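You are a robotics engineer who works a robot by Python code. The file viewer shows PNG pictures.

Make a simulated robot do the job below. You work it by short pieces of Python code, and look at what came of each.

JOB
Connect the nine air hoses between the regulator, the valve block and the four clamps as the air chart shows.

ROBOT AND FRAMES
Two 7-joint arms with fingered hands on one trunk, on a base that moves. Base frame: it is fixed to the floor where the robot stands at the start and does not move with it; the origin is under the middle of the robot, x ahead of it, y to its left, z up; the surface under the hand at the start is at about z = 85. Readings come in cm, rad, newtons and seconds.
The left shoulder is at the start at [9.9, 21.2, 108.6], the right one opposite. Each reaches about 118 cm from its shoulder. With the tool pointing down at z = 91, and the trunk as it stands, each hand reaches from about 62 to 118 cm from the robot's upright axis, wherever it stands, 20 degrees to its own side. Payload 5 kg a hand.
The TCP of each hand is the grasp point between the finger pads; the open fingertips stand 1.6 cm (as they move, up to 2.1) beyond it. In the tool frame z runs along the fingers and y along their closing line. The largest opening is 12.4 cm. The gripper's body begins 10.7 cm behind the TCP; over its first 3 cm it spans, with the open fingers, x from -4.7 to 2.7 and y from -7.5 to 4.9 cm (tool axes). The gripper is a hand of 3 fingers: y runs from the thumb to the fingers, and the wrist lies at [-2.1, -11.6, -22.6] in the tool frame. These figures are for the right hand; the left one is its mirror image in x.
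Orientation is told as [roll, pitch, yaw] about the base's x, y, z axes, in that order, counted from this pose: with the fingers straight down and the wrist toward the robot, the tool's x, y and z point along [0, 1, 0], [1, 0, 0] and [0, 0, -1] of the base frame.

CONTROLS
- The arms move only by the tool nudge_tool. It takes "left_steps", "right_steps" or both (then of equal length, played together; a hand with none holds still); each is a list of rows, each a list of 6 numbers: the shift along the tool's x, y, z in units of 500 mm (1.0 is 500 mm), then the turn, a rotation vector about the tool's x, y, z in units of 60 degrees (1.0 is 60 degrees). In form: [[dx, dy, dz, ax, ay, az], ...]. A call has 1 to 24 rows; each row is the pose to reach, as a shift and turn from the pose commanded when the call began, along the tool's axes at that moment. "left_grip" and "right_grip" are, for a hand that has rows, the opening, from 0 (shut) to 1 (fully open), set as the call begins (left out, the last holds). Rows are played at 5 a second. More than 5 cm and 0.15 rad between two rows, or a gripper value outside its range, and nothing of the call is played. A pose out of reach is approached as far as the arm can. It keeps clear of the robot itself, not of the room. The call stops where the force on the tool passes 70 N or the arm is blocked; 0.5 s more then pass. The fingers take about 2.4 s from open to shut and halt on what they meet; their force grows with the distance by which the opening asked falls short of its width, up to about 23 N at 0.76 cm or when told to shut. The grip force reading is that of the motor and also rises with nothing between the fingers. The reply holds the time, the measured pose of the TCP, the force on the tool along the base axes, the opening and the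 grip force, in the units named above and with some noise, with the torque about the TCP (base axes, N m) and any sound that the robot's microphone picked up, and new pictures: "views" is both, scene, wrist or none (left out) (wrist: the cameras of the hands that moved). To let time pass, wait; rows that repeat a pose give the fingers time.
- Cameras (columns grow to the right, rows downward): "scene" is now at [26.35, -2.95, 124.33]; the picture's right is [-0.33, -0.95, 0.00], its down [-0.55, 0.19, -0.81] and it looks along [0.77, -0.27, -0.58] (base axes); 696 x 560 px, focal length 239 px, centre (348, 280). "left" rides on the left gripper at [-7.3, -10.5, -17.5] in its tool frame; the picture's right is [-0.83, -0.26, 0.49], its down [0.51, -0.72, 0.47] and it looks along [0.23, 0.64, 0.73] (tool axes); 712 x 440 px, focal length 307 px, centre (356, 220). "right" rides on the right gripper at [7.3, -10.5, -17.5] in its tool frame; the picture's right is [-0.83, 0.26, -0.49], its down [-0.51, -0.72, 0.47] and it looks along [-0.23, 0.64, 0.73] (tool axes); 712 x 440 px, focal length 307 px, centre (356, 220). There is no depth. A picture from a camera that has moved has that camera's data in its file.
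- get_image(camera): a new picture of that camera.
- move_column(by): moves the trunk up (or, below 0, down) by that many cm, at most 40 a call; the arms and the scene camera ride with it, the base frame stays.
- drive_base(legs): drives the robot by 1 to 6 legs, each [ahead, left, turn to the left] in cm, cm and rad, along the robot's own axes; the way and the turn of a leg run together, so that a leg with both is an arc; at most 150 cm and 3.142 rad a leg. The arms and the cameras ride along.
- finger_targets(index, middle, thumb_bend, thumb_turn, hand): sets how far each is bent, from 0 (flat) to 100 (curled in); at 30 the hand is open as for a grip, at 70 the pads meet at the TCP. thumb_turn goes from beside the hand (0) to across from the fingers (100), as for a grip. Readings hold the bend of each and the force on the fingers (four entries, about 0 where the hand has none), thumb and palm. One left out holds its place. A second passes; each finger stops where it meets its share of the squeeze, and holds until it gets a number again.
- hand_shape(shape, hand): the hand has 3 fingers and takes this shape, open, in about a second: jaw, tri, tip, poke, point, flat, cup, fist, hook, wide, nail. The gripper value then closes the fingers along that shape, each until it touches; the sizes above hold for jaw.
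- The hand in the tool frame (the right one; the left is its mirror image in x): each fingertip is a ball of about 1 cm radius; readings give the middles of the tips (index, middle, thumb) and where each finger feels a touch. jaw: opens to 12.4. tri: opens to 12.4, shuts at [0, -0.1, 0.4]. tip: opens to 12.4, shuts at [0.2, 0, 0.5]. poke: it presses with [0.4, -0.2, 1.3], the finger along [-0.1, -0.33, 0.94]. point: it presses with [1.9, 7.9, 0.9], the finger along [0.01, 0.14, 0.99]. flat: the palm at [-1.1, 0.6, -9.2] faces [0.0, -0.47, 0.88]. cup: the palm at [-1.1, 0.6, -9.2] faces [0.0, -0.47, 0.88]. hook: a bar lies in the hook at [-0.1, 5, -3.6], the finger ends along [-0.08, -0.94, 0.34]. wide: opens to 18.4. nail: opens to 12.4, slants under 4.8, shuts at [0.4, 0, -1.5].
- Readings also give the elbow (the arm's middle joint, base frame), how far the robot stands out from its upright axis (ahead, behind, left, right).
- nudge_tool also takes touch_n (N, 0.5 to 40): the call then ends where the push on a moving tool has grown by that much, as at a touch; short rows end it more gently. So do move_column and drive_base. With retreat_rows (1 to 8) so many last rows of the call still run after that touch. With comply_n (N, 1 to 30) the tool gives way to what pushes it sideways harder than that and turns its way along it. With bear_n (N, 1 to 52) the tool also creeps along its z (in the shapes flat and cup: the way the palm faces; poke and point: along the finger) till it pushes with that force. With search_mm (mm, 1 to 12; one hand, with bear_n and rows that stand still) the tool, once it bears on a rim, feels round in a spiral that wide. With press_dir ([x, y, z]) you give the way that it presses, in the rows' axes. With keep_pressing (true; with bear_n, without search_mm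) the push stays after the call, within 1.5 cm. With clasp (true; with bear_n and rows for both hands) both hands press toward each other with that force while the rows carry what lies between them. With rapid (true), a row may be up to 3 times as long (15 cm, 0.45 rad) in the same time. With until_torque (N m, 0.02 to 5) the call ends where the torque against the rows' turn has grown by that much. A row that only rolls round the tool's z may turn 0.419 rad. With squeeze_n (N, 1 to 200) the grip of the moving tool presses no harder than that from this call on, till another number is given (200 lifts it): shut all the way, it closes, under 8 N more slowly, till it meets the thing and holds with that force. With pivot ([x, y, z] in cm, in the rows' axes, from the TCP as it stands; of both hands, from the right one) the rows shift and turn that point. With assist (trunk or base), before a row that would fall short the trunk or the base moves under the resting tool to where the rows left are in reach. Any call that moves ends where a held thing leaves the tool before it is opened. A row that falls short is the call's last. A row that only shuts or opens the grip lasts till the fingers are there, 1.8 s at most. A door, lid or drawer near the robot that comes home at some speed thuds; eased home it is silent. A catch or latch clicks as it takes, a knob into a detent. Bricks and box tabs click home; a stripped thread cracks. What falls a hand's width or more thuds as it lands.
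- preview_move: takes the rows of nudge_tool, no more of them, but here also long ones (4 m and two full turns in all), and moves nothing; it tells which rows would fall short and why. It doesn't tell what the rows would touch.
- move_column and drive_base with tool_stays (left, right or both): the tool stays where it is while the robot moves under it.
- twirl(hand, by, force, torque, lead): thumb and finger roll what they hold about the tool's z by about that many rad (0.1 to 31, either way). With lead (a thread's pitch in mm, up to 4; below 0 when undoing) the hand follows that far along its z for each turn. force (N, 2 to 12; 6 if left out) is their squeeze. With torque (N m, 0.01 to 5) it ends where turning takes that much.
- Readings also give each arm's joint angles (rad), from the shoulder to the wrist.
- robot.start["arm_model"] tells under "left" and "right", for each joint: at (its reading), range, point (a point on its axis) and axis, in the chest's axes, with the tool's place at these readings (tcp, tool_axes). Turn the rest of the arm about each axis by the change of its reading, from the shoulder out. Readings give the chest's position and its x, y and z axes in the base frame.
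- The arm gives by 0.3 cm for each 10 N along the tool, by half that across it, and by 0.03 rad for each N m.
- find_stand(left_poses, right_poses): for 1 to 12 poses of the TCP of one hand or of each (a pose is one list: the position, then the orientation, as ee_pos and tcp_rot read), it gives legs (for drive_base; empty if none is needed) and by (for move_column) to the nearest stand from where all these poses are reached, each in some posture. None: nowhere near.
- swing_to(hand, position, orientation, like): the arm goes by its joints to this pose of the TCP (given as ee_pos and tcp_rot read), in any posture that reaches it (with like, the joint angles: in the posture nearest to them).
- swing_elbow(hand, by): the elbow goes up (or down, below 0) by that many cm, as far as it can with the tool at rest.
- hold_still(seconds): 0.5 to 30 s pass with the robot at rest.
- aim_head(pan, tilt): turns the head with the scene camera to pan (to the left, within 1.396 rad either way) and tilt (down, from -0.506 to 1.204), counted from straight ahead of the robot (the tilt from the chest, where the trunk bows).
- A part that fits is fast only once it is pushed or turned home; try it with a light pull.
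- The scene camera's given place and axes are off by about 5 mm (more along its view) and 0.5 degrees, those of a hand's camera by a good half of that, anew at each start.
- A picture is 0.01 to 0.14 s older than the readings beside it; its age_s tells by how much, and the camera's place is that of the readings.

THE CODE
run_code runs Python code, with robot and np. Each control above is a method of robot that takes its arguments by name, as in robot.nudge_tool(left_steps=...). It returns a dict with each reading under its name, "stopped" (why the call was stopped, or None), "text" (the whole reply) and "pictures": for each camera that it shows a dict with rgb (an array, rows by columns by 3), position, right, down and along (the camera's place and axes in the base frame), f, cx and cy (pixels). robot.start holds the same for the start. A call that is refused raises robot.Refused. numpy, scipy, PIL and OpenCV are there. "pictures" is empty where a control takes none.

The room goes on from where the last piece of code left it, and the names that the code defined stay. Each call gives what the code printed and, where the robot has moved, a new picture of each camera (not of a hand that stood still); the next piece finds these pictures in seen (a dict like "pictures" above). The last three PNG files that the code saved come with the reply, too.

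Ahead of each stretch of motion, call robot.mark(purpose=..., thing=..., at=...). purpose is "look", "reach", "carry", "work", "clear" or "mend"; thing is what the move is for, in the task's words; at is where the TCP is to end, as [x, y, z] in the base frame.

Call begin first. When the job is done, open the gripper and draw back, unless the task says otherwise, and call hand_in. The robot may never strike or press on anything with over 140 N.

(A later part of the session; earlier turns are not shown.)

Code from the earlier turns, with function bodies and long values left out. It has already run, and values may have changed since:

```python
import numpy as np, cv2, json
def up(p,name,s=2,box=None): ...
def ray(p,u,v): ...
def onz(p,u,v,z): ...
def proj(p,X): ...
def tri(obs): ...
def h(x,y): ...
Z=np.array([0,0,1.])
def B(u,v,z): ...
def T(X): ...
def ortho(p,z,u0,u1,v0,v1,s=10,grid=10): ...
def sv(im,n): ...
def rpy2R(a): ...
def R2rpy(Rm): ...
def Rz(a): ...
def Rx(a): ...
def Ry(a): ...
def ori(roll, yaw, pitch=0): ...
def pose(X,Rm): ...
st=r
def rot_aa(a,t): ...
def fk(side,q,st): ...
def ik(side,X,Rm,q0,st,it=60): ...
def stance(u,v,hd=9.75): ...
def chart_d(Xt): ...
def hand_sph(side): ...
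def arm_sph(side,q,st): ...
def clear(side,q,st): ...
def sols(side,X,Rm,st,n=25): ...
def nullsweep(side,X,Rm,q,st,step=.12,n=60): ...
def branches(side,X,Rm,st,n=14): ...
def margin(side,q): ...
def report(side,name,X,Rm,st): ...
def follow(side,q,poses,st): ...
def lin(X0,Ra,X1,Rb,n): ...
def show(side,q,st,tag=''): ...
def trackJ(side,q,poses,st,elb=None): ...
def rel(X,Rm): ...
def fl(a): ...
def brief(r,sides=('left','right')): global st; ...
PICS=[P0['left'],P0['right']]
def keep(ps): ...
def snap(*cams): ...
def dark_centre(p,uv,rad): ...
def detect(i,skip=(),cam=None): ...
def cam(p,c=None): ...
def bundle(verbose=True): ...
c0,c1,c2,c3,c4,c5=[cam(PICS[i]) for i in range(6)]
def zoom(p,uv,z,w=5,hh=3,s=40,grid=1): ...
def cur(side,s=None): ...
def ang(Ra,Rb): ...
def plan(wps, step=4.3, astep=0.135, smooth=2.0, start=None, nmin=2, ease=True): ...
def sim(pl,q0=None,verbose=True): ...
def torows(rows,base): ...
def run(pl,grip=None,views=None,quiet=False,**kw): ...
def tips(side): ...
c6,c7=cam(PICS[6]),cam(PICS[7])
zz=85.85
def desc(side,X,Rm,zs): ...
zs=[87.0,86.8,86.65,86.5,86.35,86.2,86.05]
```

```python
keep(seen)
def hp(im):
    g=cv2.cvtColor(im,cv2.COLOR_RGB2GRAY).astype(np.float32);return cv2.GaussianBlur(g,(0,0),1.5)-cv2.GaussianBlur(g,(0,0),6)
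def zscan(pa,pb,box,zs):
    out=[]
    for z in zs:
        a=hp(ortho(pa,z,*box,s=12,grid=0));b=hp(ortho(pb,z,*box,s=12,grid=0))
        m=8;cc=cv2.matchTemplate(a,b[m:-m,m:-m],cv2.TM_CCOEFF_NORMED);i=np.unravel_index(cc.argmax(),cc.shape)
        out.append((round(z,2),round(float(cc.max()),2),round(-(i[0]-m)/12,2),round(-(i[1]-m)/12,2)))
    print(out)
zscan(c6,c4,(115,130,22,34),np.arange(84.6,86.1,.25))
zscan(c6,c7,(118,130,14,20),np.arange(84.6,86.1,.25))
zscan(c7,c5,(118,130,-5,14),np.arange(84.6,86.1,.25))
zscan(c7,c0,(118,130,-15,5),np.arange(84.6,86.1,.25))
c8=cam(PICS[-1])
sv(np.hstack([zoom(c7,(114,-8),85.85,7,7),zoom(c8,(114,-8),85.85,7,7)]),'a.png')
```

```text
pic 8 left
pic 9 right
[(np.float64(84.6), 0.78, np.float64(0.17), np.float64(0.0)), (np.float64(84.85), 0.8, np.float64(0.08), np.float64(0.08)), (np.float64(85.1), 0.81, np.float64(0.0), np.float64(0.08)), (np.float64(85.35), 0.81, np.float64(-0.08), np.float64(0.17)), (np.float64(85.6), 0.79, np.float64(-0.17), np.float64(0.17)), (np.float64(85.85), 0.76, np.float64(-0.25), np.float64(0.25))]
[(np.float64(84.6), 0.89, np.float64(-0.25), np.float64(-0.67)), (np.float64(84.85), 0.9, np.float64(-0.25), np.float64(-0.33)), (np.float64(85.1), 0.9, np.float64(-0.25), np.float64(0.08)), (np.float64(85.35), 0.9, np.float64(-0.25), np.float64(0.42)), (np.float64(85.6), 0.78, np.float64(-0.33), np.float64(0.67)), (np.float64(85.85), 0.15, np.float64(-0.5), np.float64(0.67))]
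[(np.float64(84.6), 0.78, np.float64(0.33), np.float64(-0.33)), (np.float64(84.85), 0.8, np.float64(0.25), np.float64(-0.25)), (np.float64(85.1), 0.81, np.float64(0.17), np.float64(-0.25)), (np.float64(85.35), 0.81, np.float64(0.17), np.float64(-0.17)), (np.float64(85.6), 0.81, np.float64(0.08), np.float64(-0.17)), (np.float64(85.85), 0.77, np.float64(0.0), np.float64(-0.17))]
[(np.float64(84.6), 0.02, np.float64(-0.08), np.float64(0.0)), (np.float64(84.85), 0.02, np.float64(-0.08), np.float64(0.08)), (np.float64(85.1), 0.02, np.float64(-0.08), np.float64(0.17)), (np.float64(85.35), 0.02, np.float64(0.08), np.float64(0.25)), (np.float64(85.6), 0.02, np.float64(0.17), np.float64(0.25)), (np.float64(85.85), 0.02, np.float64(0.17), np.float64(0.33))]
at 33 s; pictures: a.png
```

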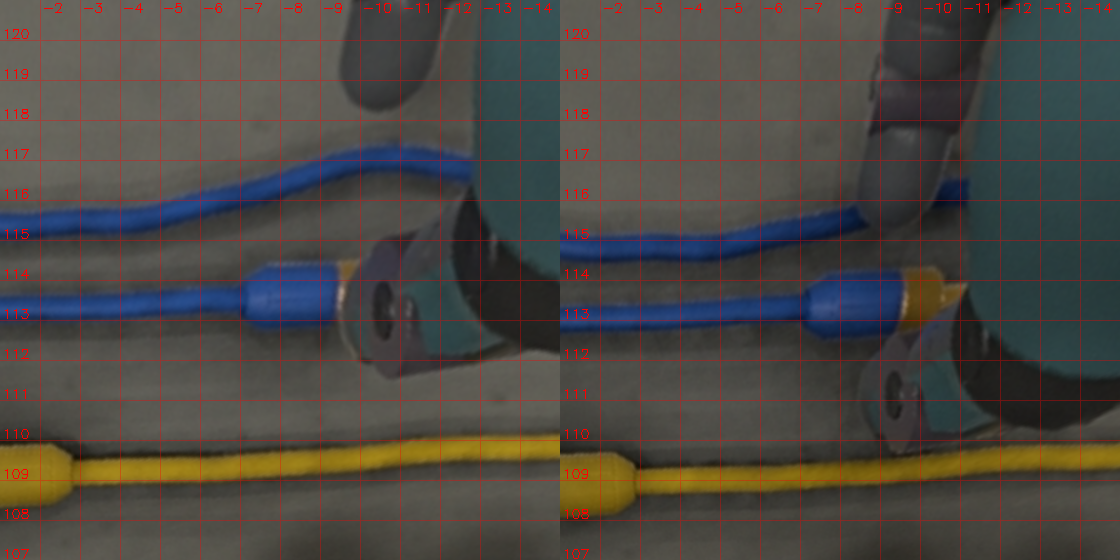

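```python
o0=ori(0,0)
rr=[(113.2,-9.2,87.7),(113.0,-10.6,87.8),(112.95,-11.3,87.6),(112.95,-11.3,87.1),(112.95,-11.3,86.8),(113.3,-11.2,86.75),(113.55,-10.6,86.72),(113.6,-9.6,86.7),(113.6,-8.6,86.7)]
ll=[(111.5,40.5,z) for z in np.linspace(87.05,86.68,len(rr))]
robot.mark(purpose="mend", thing="blue hose behind the board", at=fl(B(*rr[-1])))
r=run({'left':[(B(*x),o0) for x in ll],'right':[(B(*x),o0) for x in rr]},grip={'right':.19},touch_n=4)
tips('left');tips('right')
pr_,=snap('right');sv(zoom(cam(pr_),(114,-8),85.85,7,7),'a.png')
```

```text
EXTRA ['left_touch: [[-0.46, 2.78, 1.68], -, -]', "left joints allow a turn about the tool's z of: [0.0, -2.269]", "right joints allow a turn about the tool's z of: [1.745, -0.524]"]
l t=36.3 tcp [111.45  40.55  86.6 ] F [ 0.4 -0.4  1.5] gap 3.17 grip 0.1 q [ 1.7   0.89 -2.1   1.25  1.25 -0.43  0.7 ] clr [ 11.6   3.7 109.7]
r t=36.3 tcp [113.57  -8.43  86.8 ] F [ 0.3 -0.5  2. ] gap 2.53 grip 0.2 q [ 1.66  0.36 -2.01  1.29  0.88 -0.82  1.38] clr [16.5 12.9 46.6]
left tips [-0.1   2.45  0.46] [-0.05 -2.6   0.32] world [113.9   40.45  86.14] [108.85  40.5   86.28] ff [1.9, 0.1, 0.0, 0.0, 0.0, 0.0]
right tips [0.22 2.13 0.46] [ 0.   -2.32  0.26] world [115.7   -8.22  86.34] [111.25  -8.41  86.54] ff [0.0, 0.0, 0.0, 0.0, 0.0, 0.0]
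pic 10 right
at 36 s; pictures: scene, right, left, a.png
```

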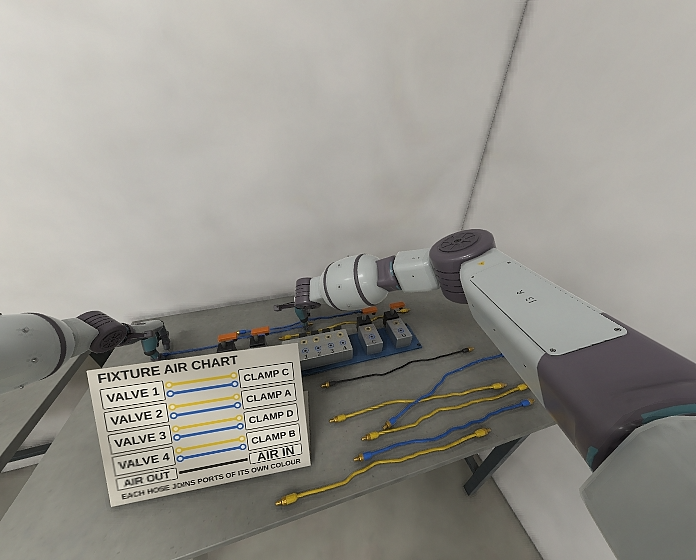

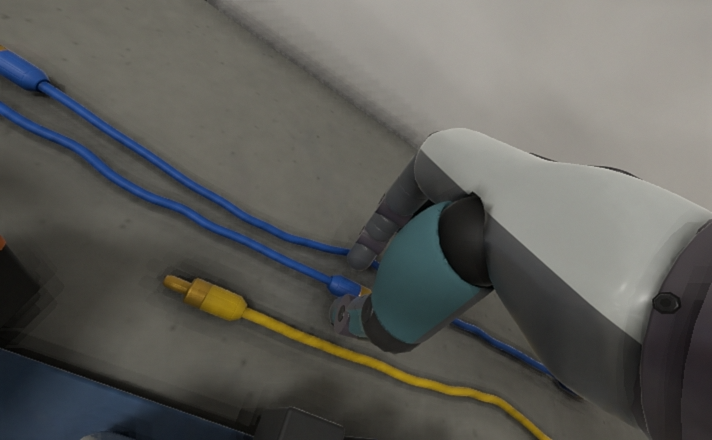

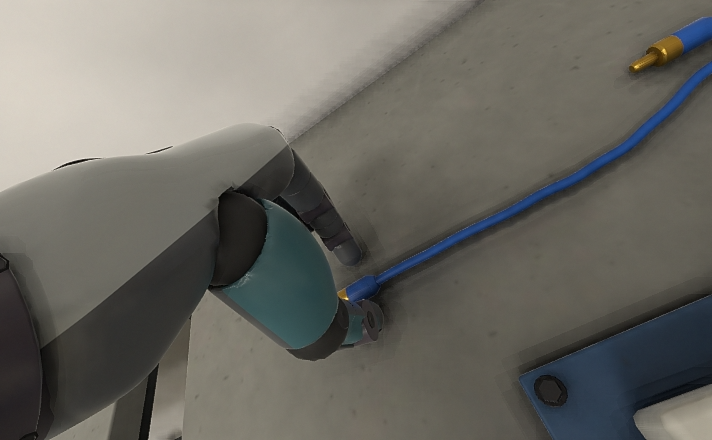

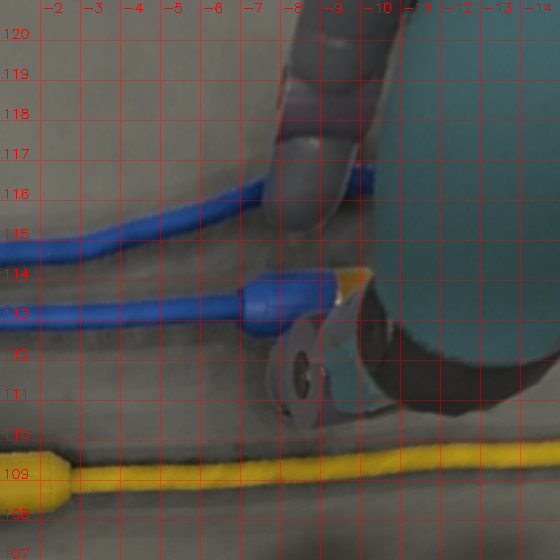

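```python
Xl,Rl=cur('left');Xr,Rr_=cur('right')
robot.mark(purpose="reach", thing="blue hose behind the board", at=fl(Xl))
r=run({'left':[(Xl+Z*.05,Rl)],'right':[(Xr-Z*.12,Rr_)]},grip={'left':0,'right':0})
tips('left');tips('right')
```

```text
EXTRA ['left_touch: [[-0.59, 2.07, 1.76], -, -]', 'right_touch: [[0.66, 1.94, 1.65], -, -]', "left joints allow a turn about the tool's z of: [0.0, -2.269]", "right joints allow a turn about the tool's z of: [1.745, -0.524]"]
l t=37.1 tcp [111.42  40.55  86.64] F [-0.  -0.2  1.7] gap 1.97 grip 0.0 q [ 1.7   0.89 -2.1   1.25  1.24 -0.43  0.71] clr [ 11.6   3.7 109.7]
r t=37.1 tcp [113.54  -8.53  86.75] F [ 1.3 -0.1  3.6] gap 1.42 grip 0.1 q [ 1.66  0.36 -2.01  1.29  0.87 -0.82  1.39] clr [16.4 12.8 46.6]
left tips [-0.2   1.88  0.62] [ 0.02 -2.19  0.35] world [113.3   40.35  86.02] [109.23  40.57  86.29] ff [1.7, 0.0, 0.0, 0.0, 0.0, 0.0]
right tips [0.27 1.72 0.64] [ 0.   -1.83  0.29] world [115.26  -8.28  86.11] [111.71  -8.52  86.46] ff [4.1, 0.0, 0.0, 0.0, 0.1, 0.0]
at 37 s; pictures: scene, right, left
```

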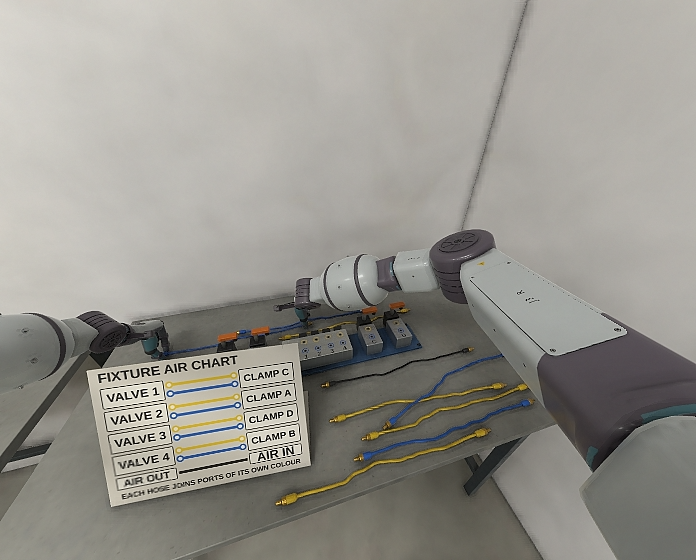

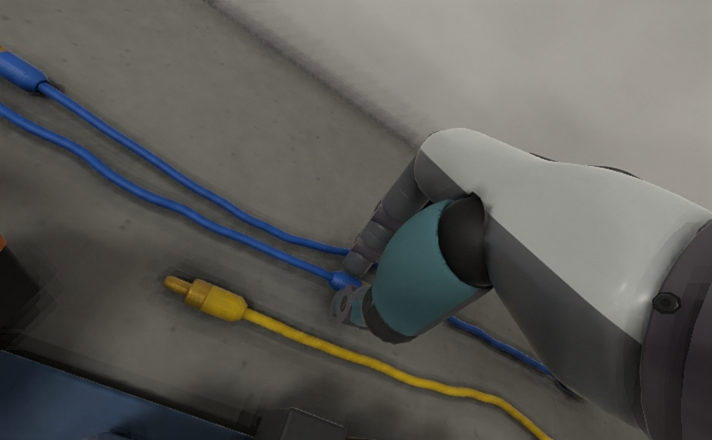

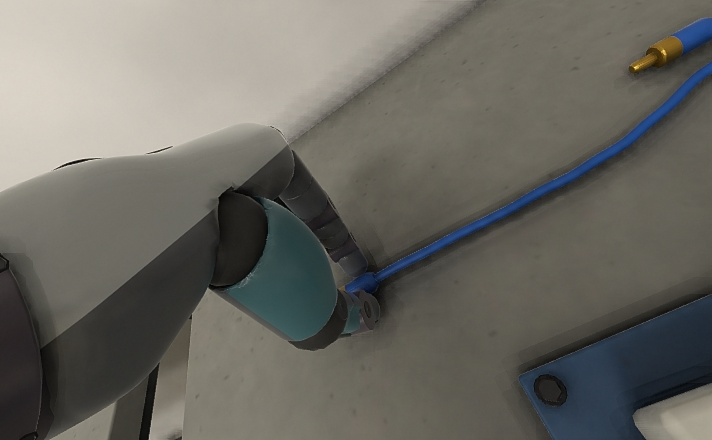

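```python
def now(sides=('left','right')):
    g=robot.get_image(camera='scene')
    if 'left_ee_pos' in g: brief(g,sides)
    else: print(g['text'])
    return g
g=now();tips('left');tips('right')
```

```text
taken
left tips [-0.2   1.88  0.62] [ 0.02 -2.19  0.35] world [113.3   40.35  86.02] [109.23  40.57  86.29] ff [1.7, 0.0, 0.0, 0.0, 0.0, 0.0]
right tips [0.27 1.72 0.64] [ 0.   -1.83  0.29] world [115.26  -8.28  86.11] [111.71  -8.52  86.46] ff [4.1, 0.0, 0.0, 0.0, 0.1, 0.0]
at 37 s; pictures: none, as the robot has not moved
```

```python
r=robot.hold_still(seconds=.5);brief(r);tips('left');tips('right')
```

```text
EXTRA ['left_mean force: [0.52, -0.29, 1.85]', 'left_touch: [[-0.33, 0.4, 0.8], -, [-0.05, -0.88, 0.64]]', 'right_mean force: [0.27, -0.1, 5.06]', 'right_touch: [[0.92, 0.02, 0.75], -, [0.05, -0.38, 0.7]]']
l t=38.0 tcp [111.43  40.49  86.72] F [-0.3 -1.2  0.7] gap 0.52 grip 23.2 q [ 1.7   0.89 -2.1   1.25  1.25 -0.43  0.7 ] clr [ 11.6   3.8 109.8]
r t=38.0 tcp [113.47  -8.49  87.05] F [ 0.1  1.4 11.9] gap 0.71 grip 16.9 q [ 1.66  0.36 -2.01  1.29  0.88 -0.82  1.39] clr [16.3 12.7 46.6]
left tips [-0.29  1.06  0.54] [ 0.06 -1.62  0.4 ] world [112.49  40.21  86.18] [109.81  40.56  86.32] ff [16.7, 0.1, 0.0, 0.0, 16.6, 0.0]
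right tips [1.17 0.37 0.28] [-0.27 -0.78  0.07] world [113.85  -7.32  86.77] [112.69  -8.75  86.98] ff [12.1, 0.0, 0.0, 0.0, 11.8, 0.0]
at 38 s; pictures: scene, right, left
```

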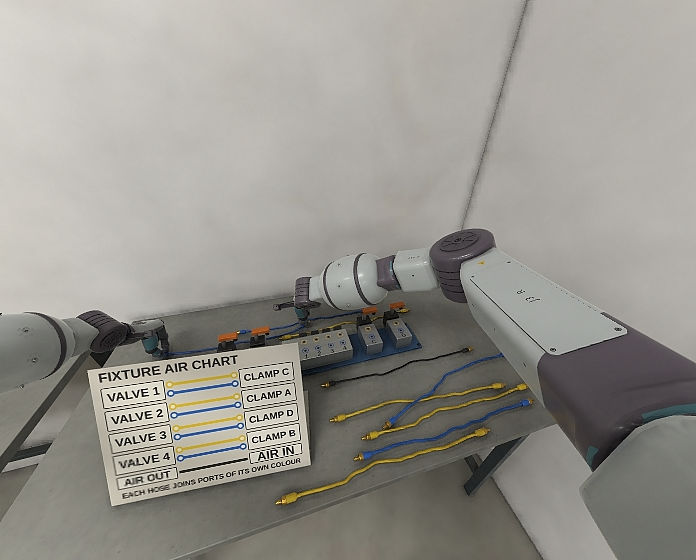

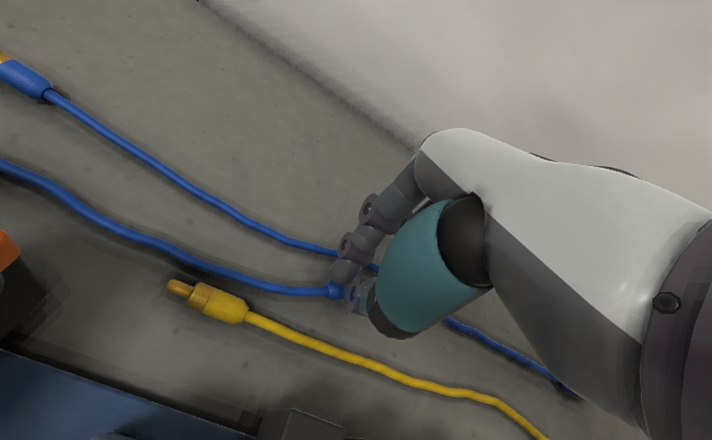

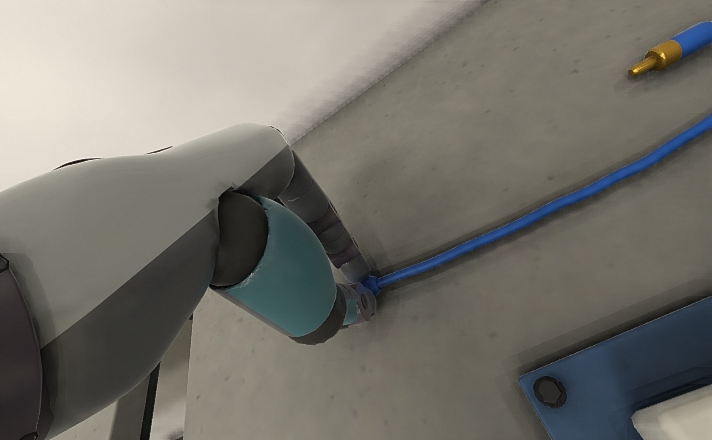

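```python
keep(seen);pl_,pr_=seen['left'],seen['right']
up(pl_,'a.png',6,(290,200,440,350));up(pr_,'b.png',6,(270,200,420,350))
sv(np.hstack([zoom(cam(pl_),(111,38),85.75,7,7),zoom(cam(pr_),(112,-5),85.75,9,7)]),'c.png')
print(st['right_bend'],st['left_bend'])
```

```text
pic 11 left
pic 12 right
[71.0, 96.0, 67.0, 100.0] [68.0, 95.0, 67.0, 100.0]
at 38 s; pictures: a.png, b.png, c.png
```

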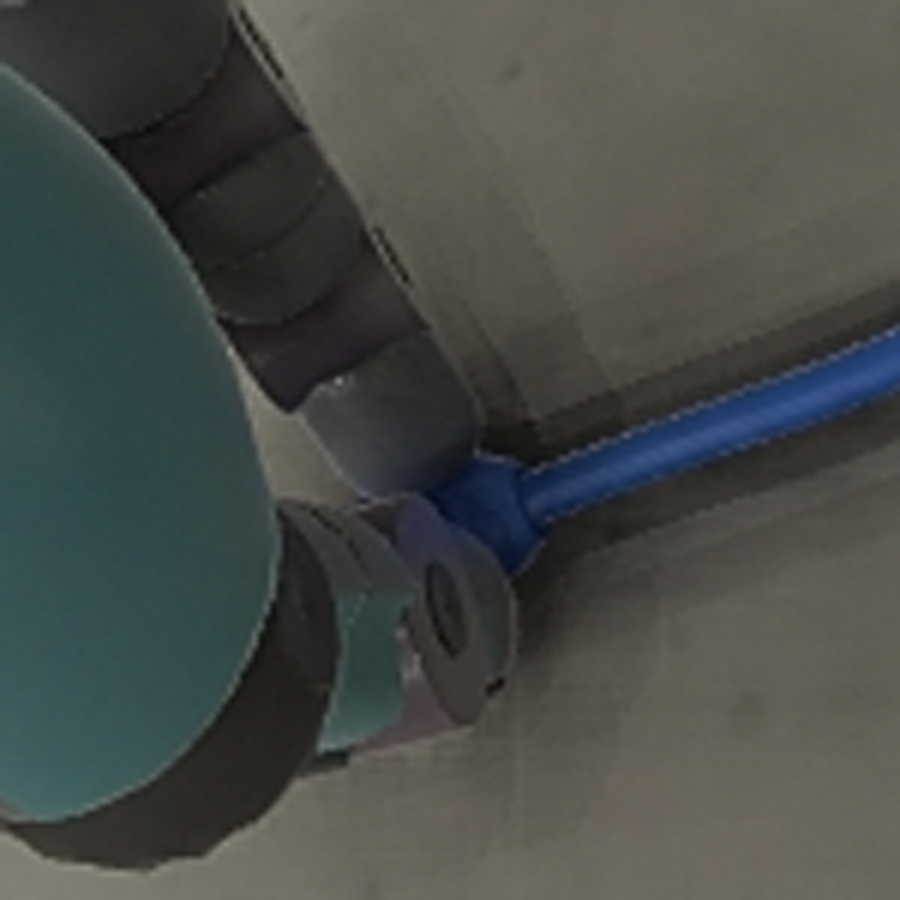

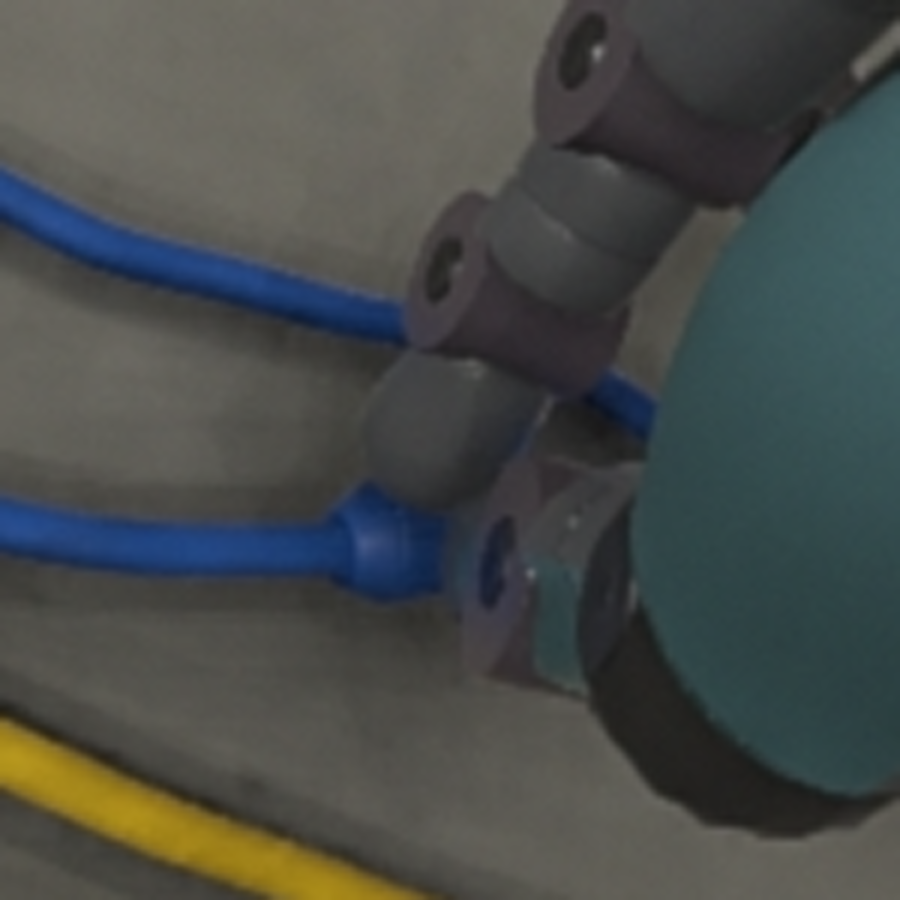

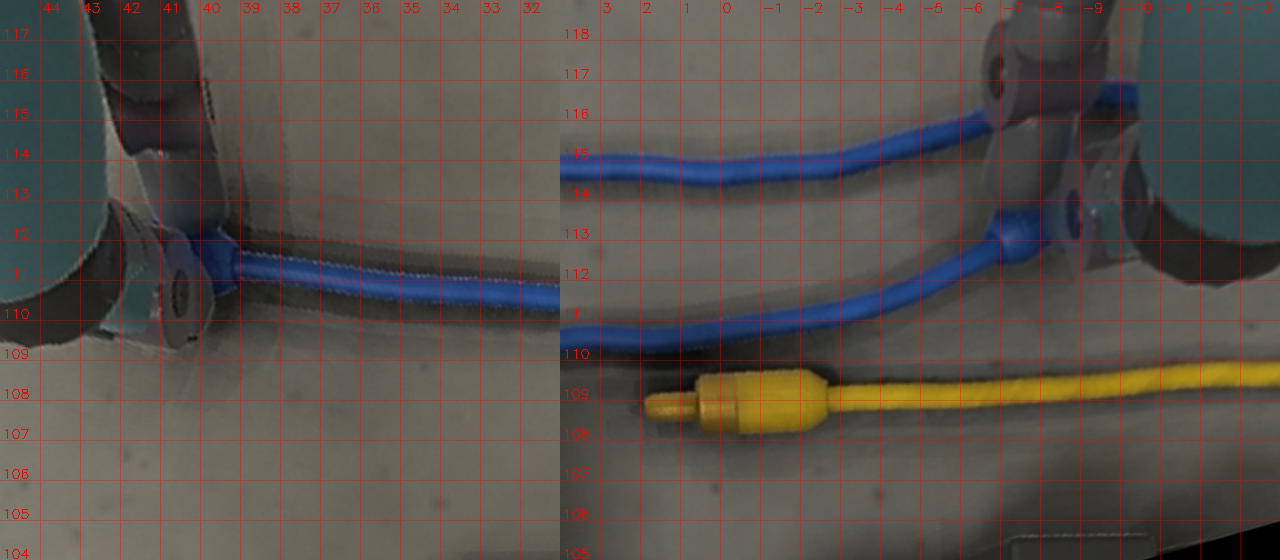

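```python
Xr,Rr_=cur('right')
robot.mark(purpose="mend", thing="blue hose behind the board", at=fl(Xr))
r=run({'right':[(Xr+Z*.05,Rr_)]},grip={'right':.22})
tips('right');tips('left')
pr_,=snap('right');sv(zoom(cam(pr_),(113,-7),85.75,7,6,60),'a.png')
```

```text
EXTRA ['left_touch: [[-0.19, 0.31, 0.84], -, [0.01, -0.38, 0.97]]', "right joints allow a turn about the tool's z of: [1.745, -0.524]"]
r t=41.4 tcp [113.63  -8.6   86.63] F [-0.1  0.   3. ] gap 2.74 grip 0.0 q [ 1.66  0.36 -2.01  1.28  0.87 -0.82  1.39] clr [16.5 13.  46.4]
right tips [0.16 2.33 0.5 ] [ 0.02 -2.45  0.36] world [115.96  -8.45  86.14] [111.18  -8.56  86.26] ff [0.0, 0.0, 0.0, 0.0, 0.0, 0.0]
left tips [-0.34  0.87  0.36] [ 0.11 -0.92  0.28] world [112.35  40.16  87.01] [110.56  40.61  87.09] ff [4.7, 0.0, 0.0, 0.1, 11.1, 0.0]
pic 13 right
at 42 s; pictures: scene, right, left, a.png
```

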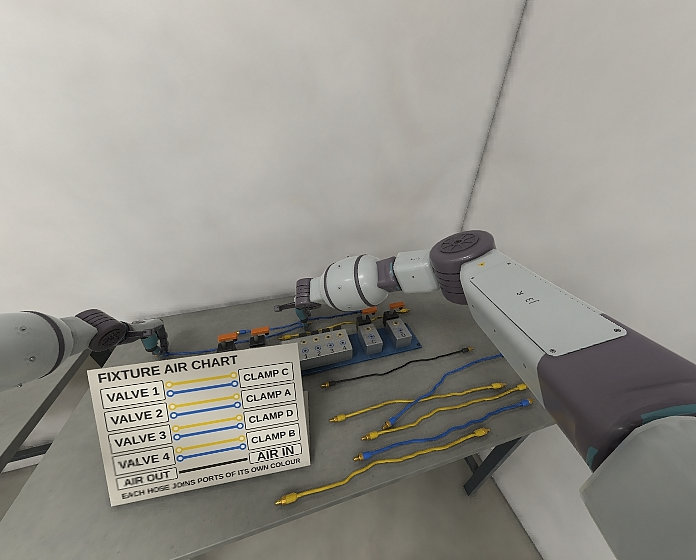

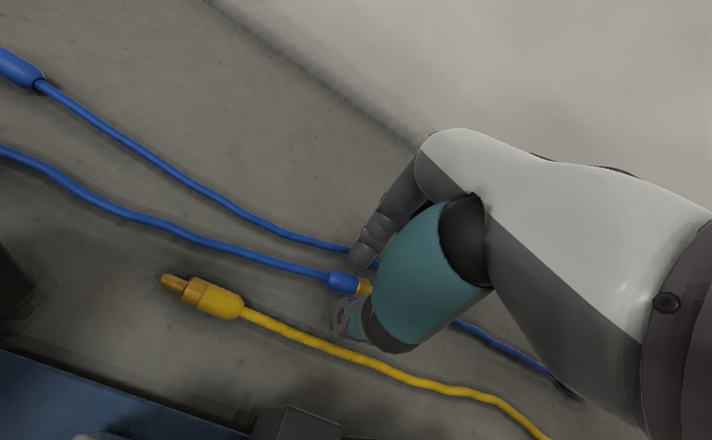

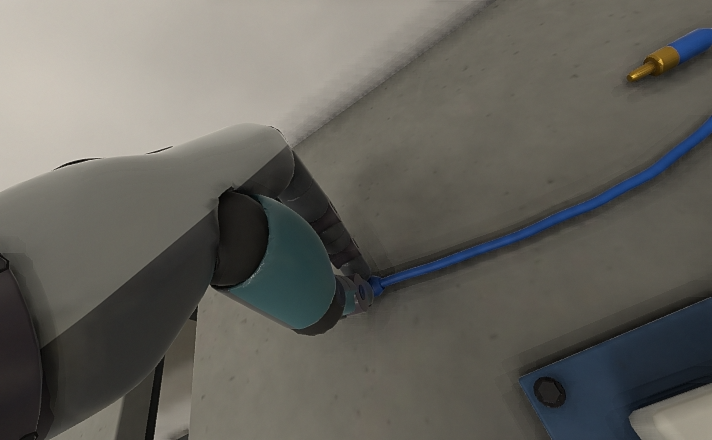

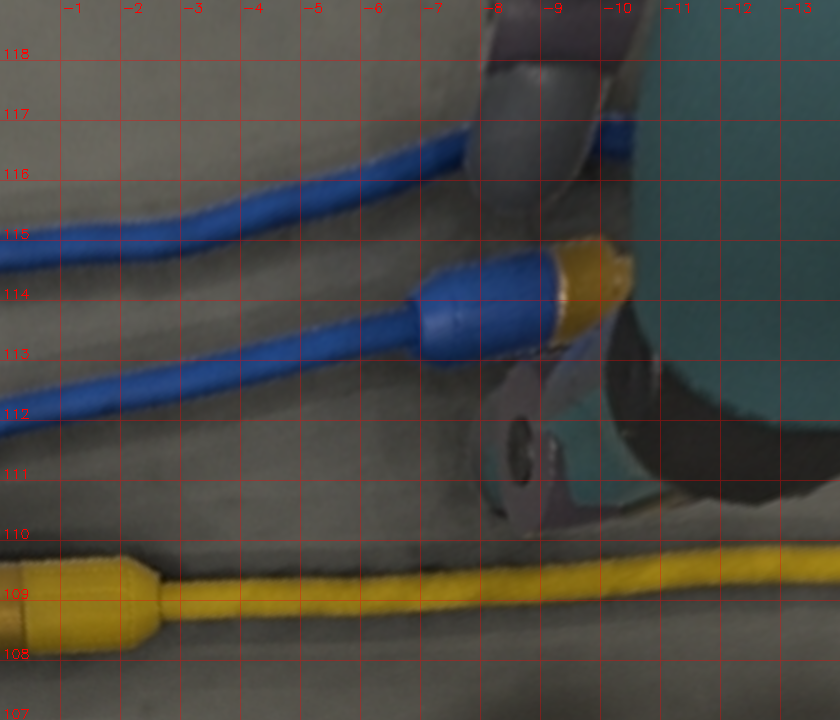

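```python
Xl,Rl=cur('left')
robot.mark(purpose="mend", thing="blue hose behind the board", at=fl(Xl+Z*1.2))
r=run({'left':[(Xl+Z*.6,Rl),(Xl+Z*1.2,Rl)]},grip={'left':.3})
r=robot.hand_shape(shape='nail',hand='left');brief(r,['left']);tips('left')
Xl,Rl=cur('left')
r=run({'left':[(Xl-Z*.3,Rl)]*1+[(Xl-Z*.6,Rl)]*8},grip={'left':.23});tips('left');print(st['left_bend'],st['left_fingertips'])
pl_,=snap('left');sv(zoom(cam(pl_),(112,40),85.75,7,6,60),'a.png');up(pl_,'b.png',5,(260,160,460,380))
```

```text
EXTRA ["left joints allow a turn about the tool's z of: [0.0, -2.269]"]
l t=43.4 tcp [111.61  40.51  87.8 ] F [ 0.  -0.3 -0.1] gap 3.67 grip 0.0 q [ 1.71  0.9  -2.09  1.26  1.26 -0.45  0.69] clr [ 11.5   4.2 109.7]
l t=44.3 tcp [111.51  40.5   87.75] F [-0.1 -0.4  0.2] gap 12.02 grip 0.1 q [ 1.71  0.9  -2.09  1.26  1.25 -0.45  0.69] clr [ 11.4   4.2 109.7]
left tips [-0.03  7.    0.41] [ 0.03 -7.    0.29] world [118.51  40.46  87.35] [104.51  40.54  87.45] ff [0.2, 0.0, 0.0, 0.0, 0.0, 0.0]
EXTRA ['left_mean force: [0.26, -0.14, 0.03]', 'right_mean force: [-1.39, -1.3, 5.18]', "left joints allow a turn about the tool's z of: [0.0, -2.269]"]
l t=47.3 tcp [111.71  40.56  87.22] F [-0.3 -0.7 -0.5] gap 2.94 grip 0.1 q [ 1.7   0.9  -2.09  1.25  1.25 -0.44  0.69] clr [ 11.5   3.9 109.7]
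left tips [-0.4   2.38 -1.55] [-0.3  -2.41 -1.65] world [114.09  40.15  88.77] [109.3   40.26  88.86] ff [0.0, 0.1, 0.0, 0.0, 0.1, 0.0]
[71.0, 93.0, 50.0, 100.0] [[-0.4, 2.38, -1.55], [1.29, -0.45, -5.7], [-0.3, -2.41, -1.65]]
pic 14 left
at 47 s; pictures: scene, left, a.png, b.png
```

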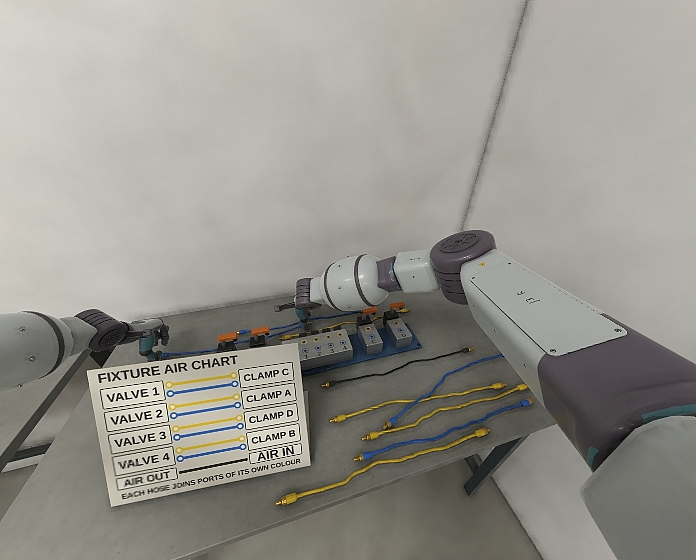

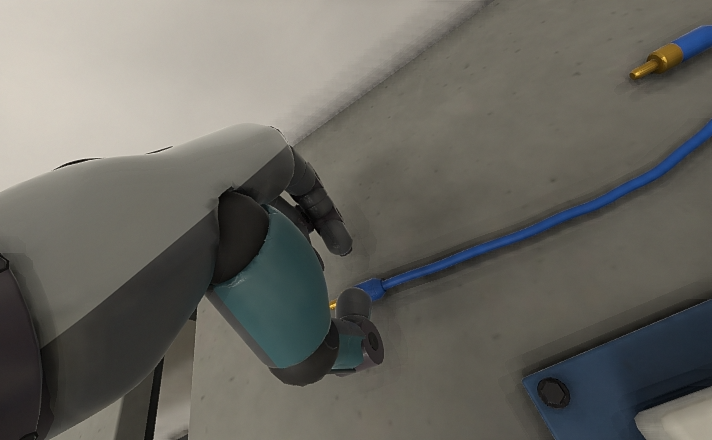

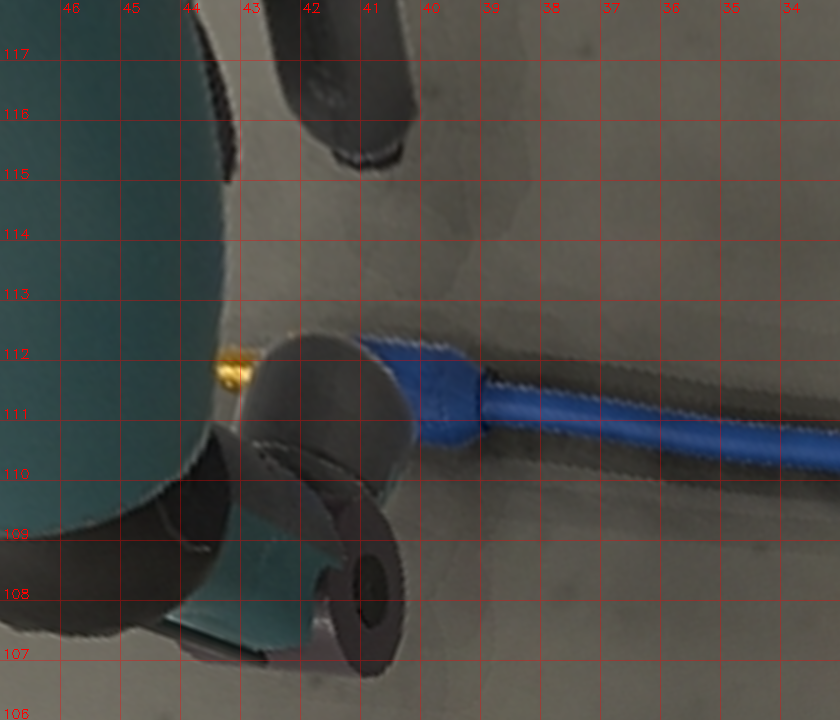

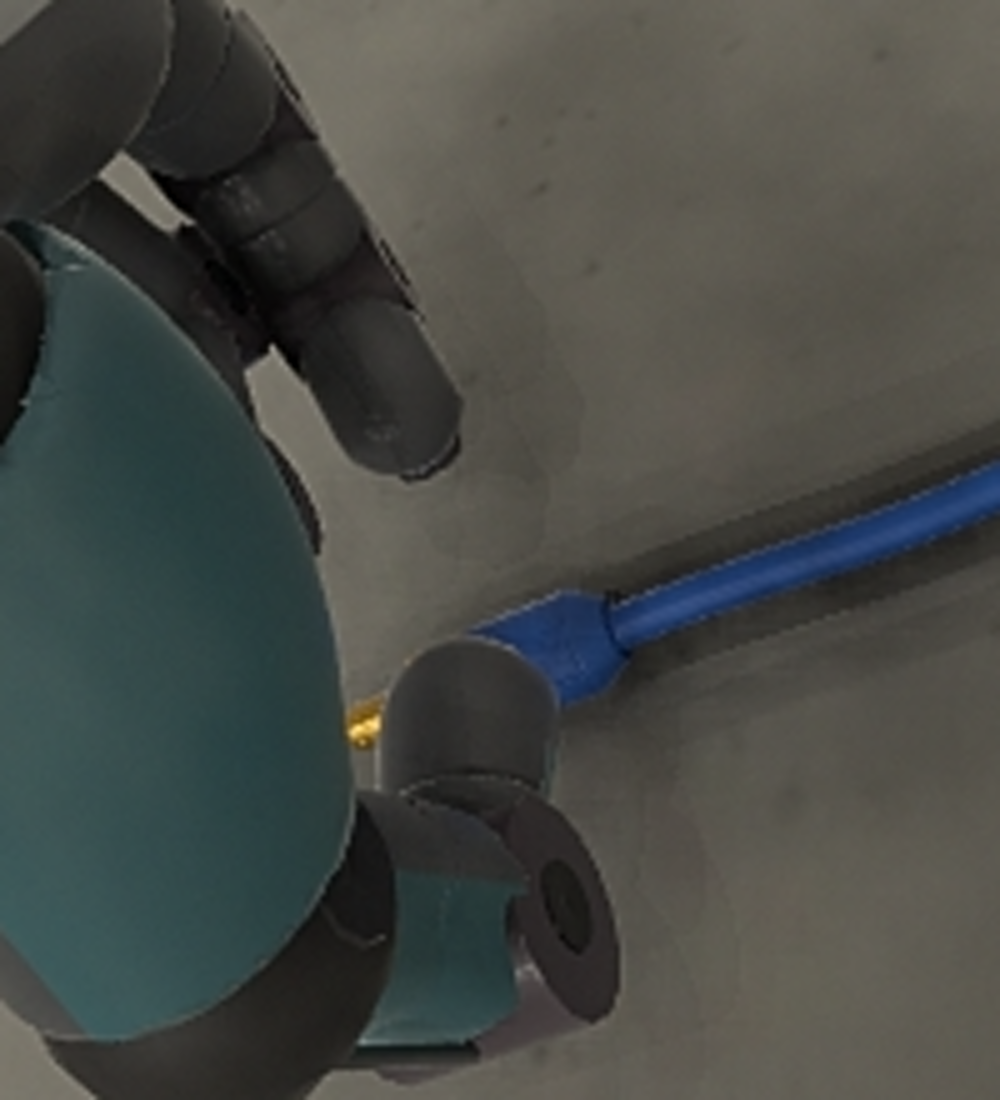

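```python
def touchinfo(side): print(side,'touch',st.get(side+'_touch'))
ol=ori(0,-7);Xg=B(111.6,41.0,85.3)
robot.mark(purpose="mend", thing="blue hose behind the board", at=fl(Xg))
r=run(plan({'left':[(Xg,ol)]},step=1.0,smooth=1))
r=run({'left':[(Xg,ol)]*4},bear_n=3);tips('left')
Xl,Rl=cur('left')
r=run({'left':[(Xl,Rl)]*6},grip={'left':0},bear_n=3,squeeze_n=5);tips('left')
pl_,=snap('left');up(pl_,'a.png',5,(260,160,460,380))
```

```text
EXTRA ["left joints allow a turn about the tool's z of: [0.0, 0.0]"]
l t=48.4 tcp [111.51  40.97  85.41] F [0.6 0.1 0.4] gap 2.95 grip 0.1 q [ 1.67  0.89 -2.09  1.19  1.48 -0.37  0.37] clr [ 12.7   4.4 109.6]
EXTRA ['left_mean force: [0.08, -0.09, -0.01]', 'right_mean force: [-1.4, -1.6, 5.09]', "left joints allow a turn about the tool's z of: [0.0, 0.0]"]
l t=49.6 tcp [111.59  40.98  84.77] F [-0.6 -0.3  0.2] gap 2.95 grip 0.0 q [ 1.65  0.88 -2.07  1.18  1.51 -0.36  0.33] clr [ 13.    4.3 109.6]
left tips [-0.4   2.38 -1.55] [-0.3  -2.41 -1.65] world [113.9   40.3   86.33] [109.16  40.99  86.42] ff [0.0, 0.0, 0.0, 0.1, 0.1, 0.1]
EXTRA ['left_mean force: [0.33, 0.12, 3.6]', 'left_touch: [[-0.48, 0.57, -1.24], -, [-0.28, -0.8, -1.38]]', 'right_mean force: [-0.84, -1.2, 5.29]', "left joints allow a turn about the tool's z of: [0.0, 0.0]"]
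l t=52.6 tcp [111.47  41.05  84.61] F [ 0.5 -0.1  3. ] gap 0.8 grip 5.3 q [ 1.65  0.88 -2.07  1.18  1.51 -0.36  0.33] clr [ 13.    4.2 109.6]
left tips [-0.58  1.21 -1.54] [-0.31 -1.74 -1.76] world [112.6   40.33  86.16] [109.7   40.96  86.37] ff [4.7, 0.1, 0.0, 0.0, 4.7, 0.1]
pic 15 left
at 53 s; pictures: scene, left, a.png
```

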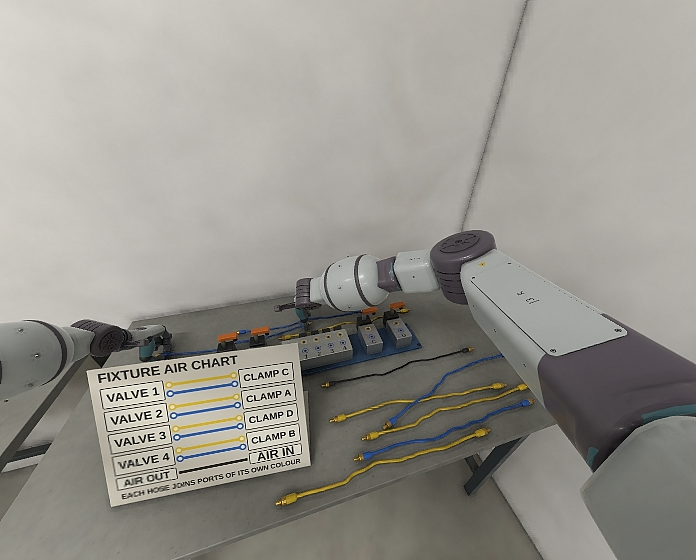

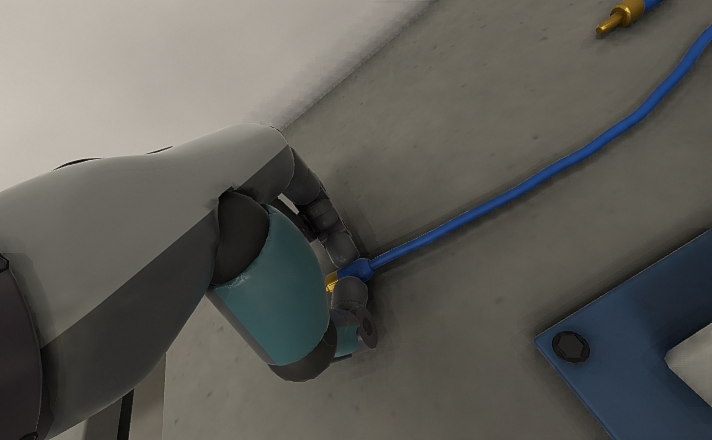

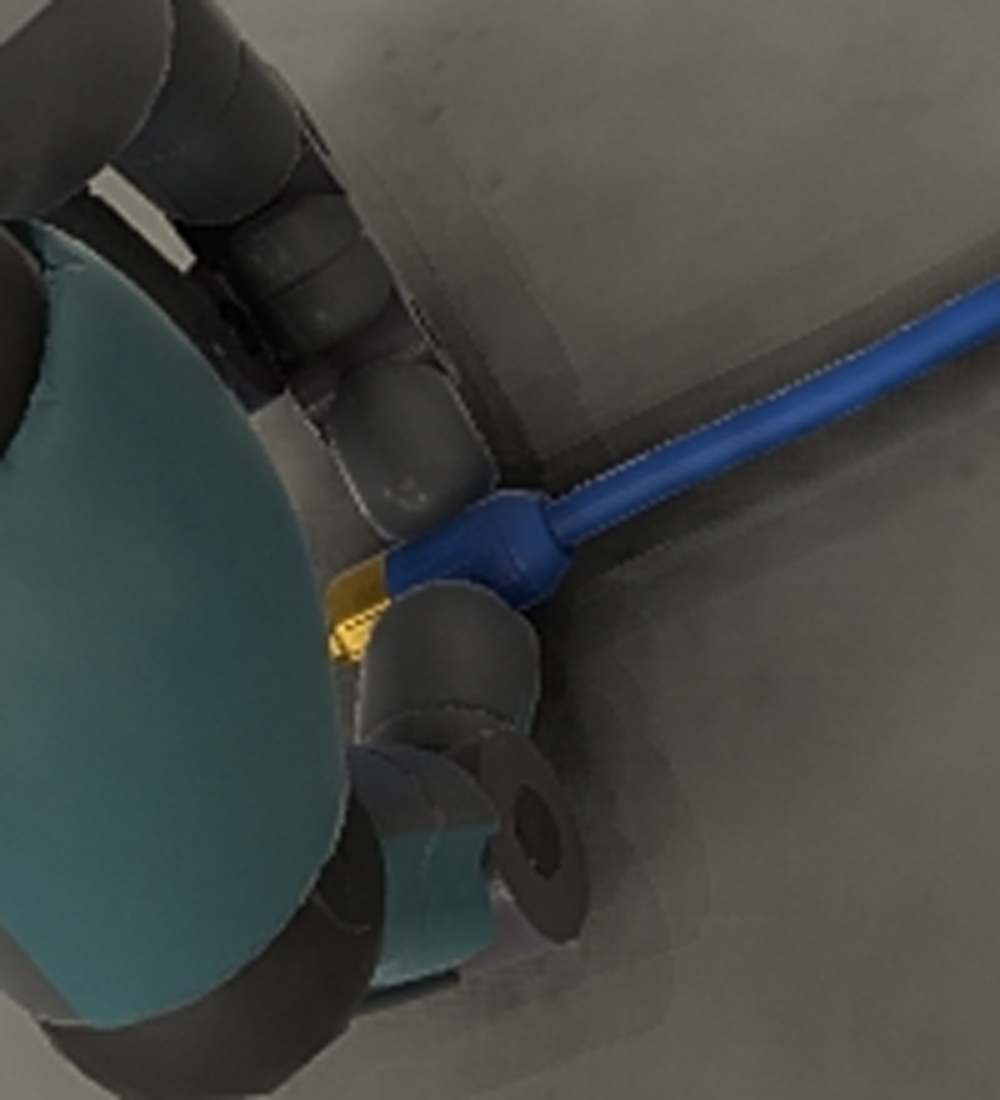

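```python
orr=ori(0,9,-3);Xg=B(114.0,-8.75,86.7)
robot.mark(purpose="mend", thing="blue hose behind the board", at=fl(Xg))
r=run(plan({'right':[(Xg,orr)]},step=1.0,smooth=1));tips('right')
Xr,Rr_=cur('right')
r=run({'right':[(Xr,Rr_)]*6},grip={'right':0},bear_n=3,squeeze_n=6);tips('right');tips('left')
pr_,=snap('right');up(pr_,'a.png',5,(250,160,450,380))
```

```text
EXTRA ['left_touch: [[-0.5, 0.47, -1.38], -, [-0.29, -0.93, -1.43]]', 'right_touch: [-, -, [0.62, -3.04, 1.61]]', "right joints allow a turn about the tool's z of: [1.92, -0.349]"]
r t=53.7 tcp [113.85  -8.61  86.72] F [-1.3  0.8  7. ] gap 2.79 grip 0.0 q [ 1.66  0.39 -2.01  1.3   0.84 -0.69  1.27] clr [16.9 14.1 44.9]
right tips [0.21 2.33 0.48] [ 0.1  -2.43  0.43] world [116.13  -8.05  86.34] [111.45  -8.88  86.19] ff [0.0, 0.1, 0.1, 0.0, 6.4, 0.0]
EXTRA ['left_mean force: [0.05, 0.73, 2.89]', 'left_touch: [[-0.6, 0.47, -1.31], -, [-0.33, -0.92, -1.35]]', 'right_mean force: [-0.86, 0.01, 2.72]', 'right_touch: [[0.23, 0.58, 0.77], -, [0.25, -1.19, 0.97]]', "right joints allow a turn about the tool's z of: [1.92, -0.349]"]
r t=56.2 tcp [113.95  -8.82  86.86] F [-1.2  0.8  3. ] gap 0.87 grip 5.2 q [ 1.66  0.39 -2.01  1.3   0.83 -0.69  1.28] clr [17.1 14.2 44.8]
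right tips [0.33 1.29 0.46] [ 0.02 -1.67  0.37] world [115.2   -8.29  86.46] [112.32  -9.05  86.41] ff [3.8, 0.0, 0.2, 0.0, 5.8, 0.1]
left tips [-0.58  1.21 -1.54] [-0.31 -1.74 -1.76] world [112.63  40.3   86.33] [109.74  40.92  86.54] ff [4.6, 0.0, 0.0, 0.1, 4.6, 0.0]
pic 16 right
at 56 s; pictures: scene, right, a.png
```

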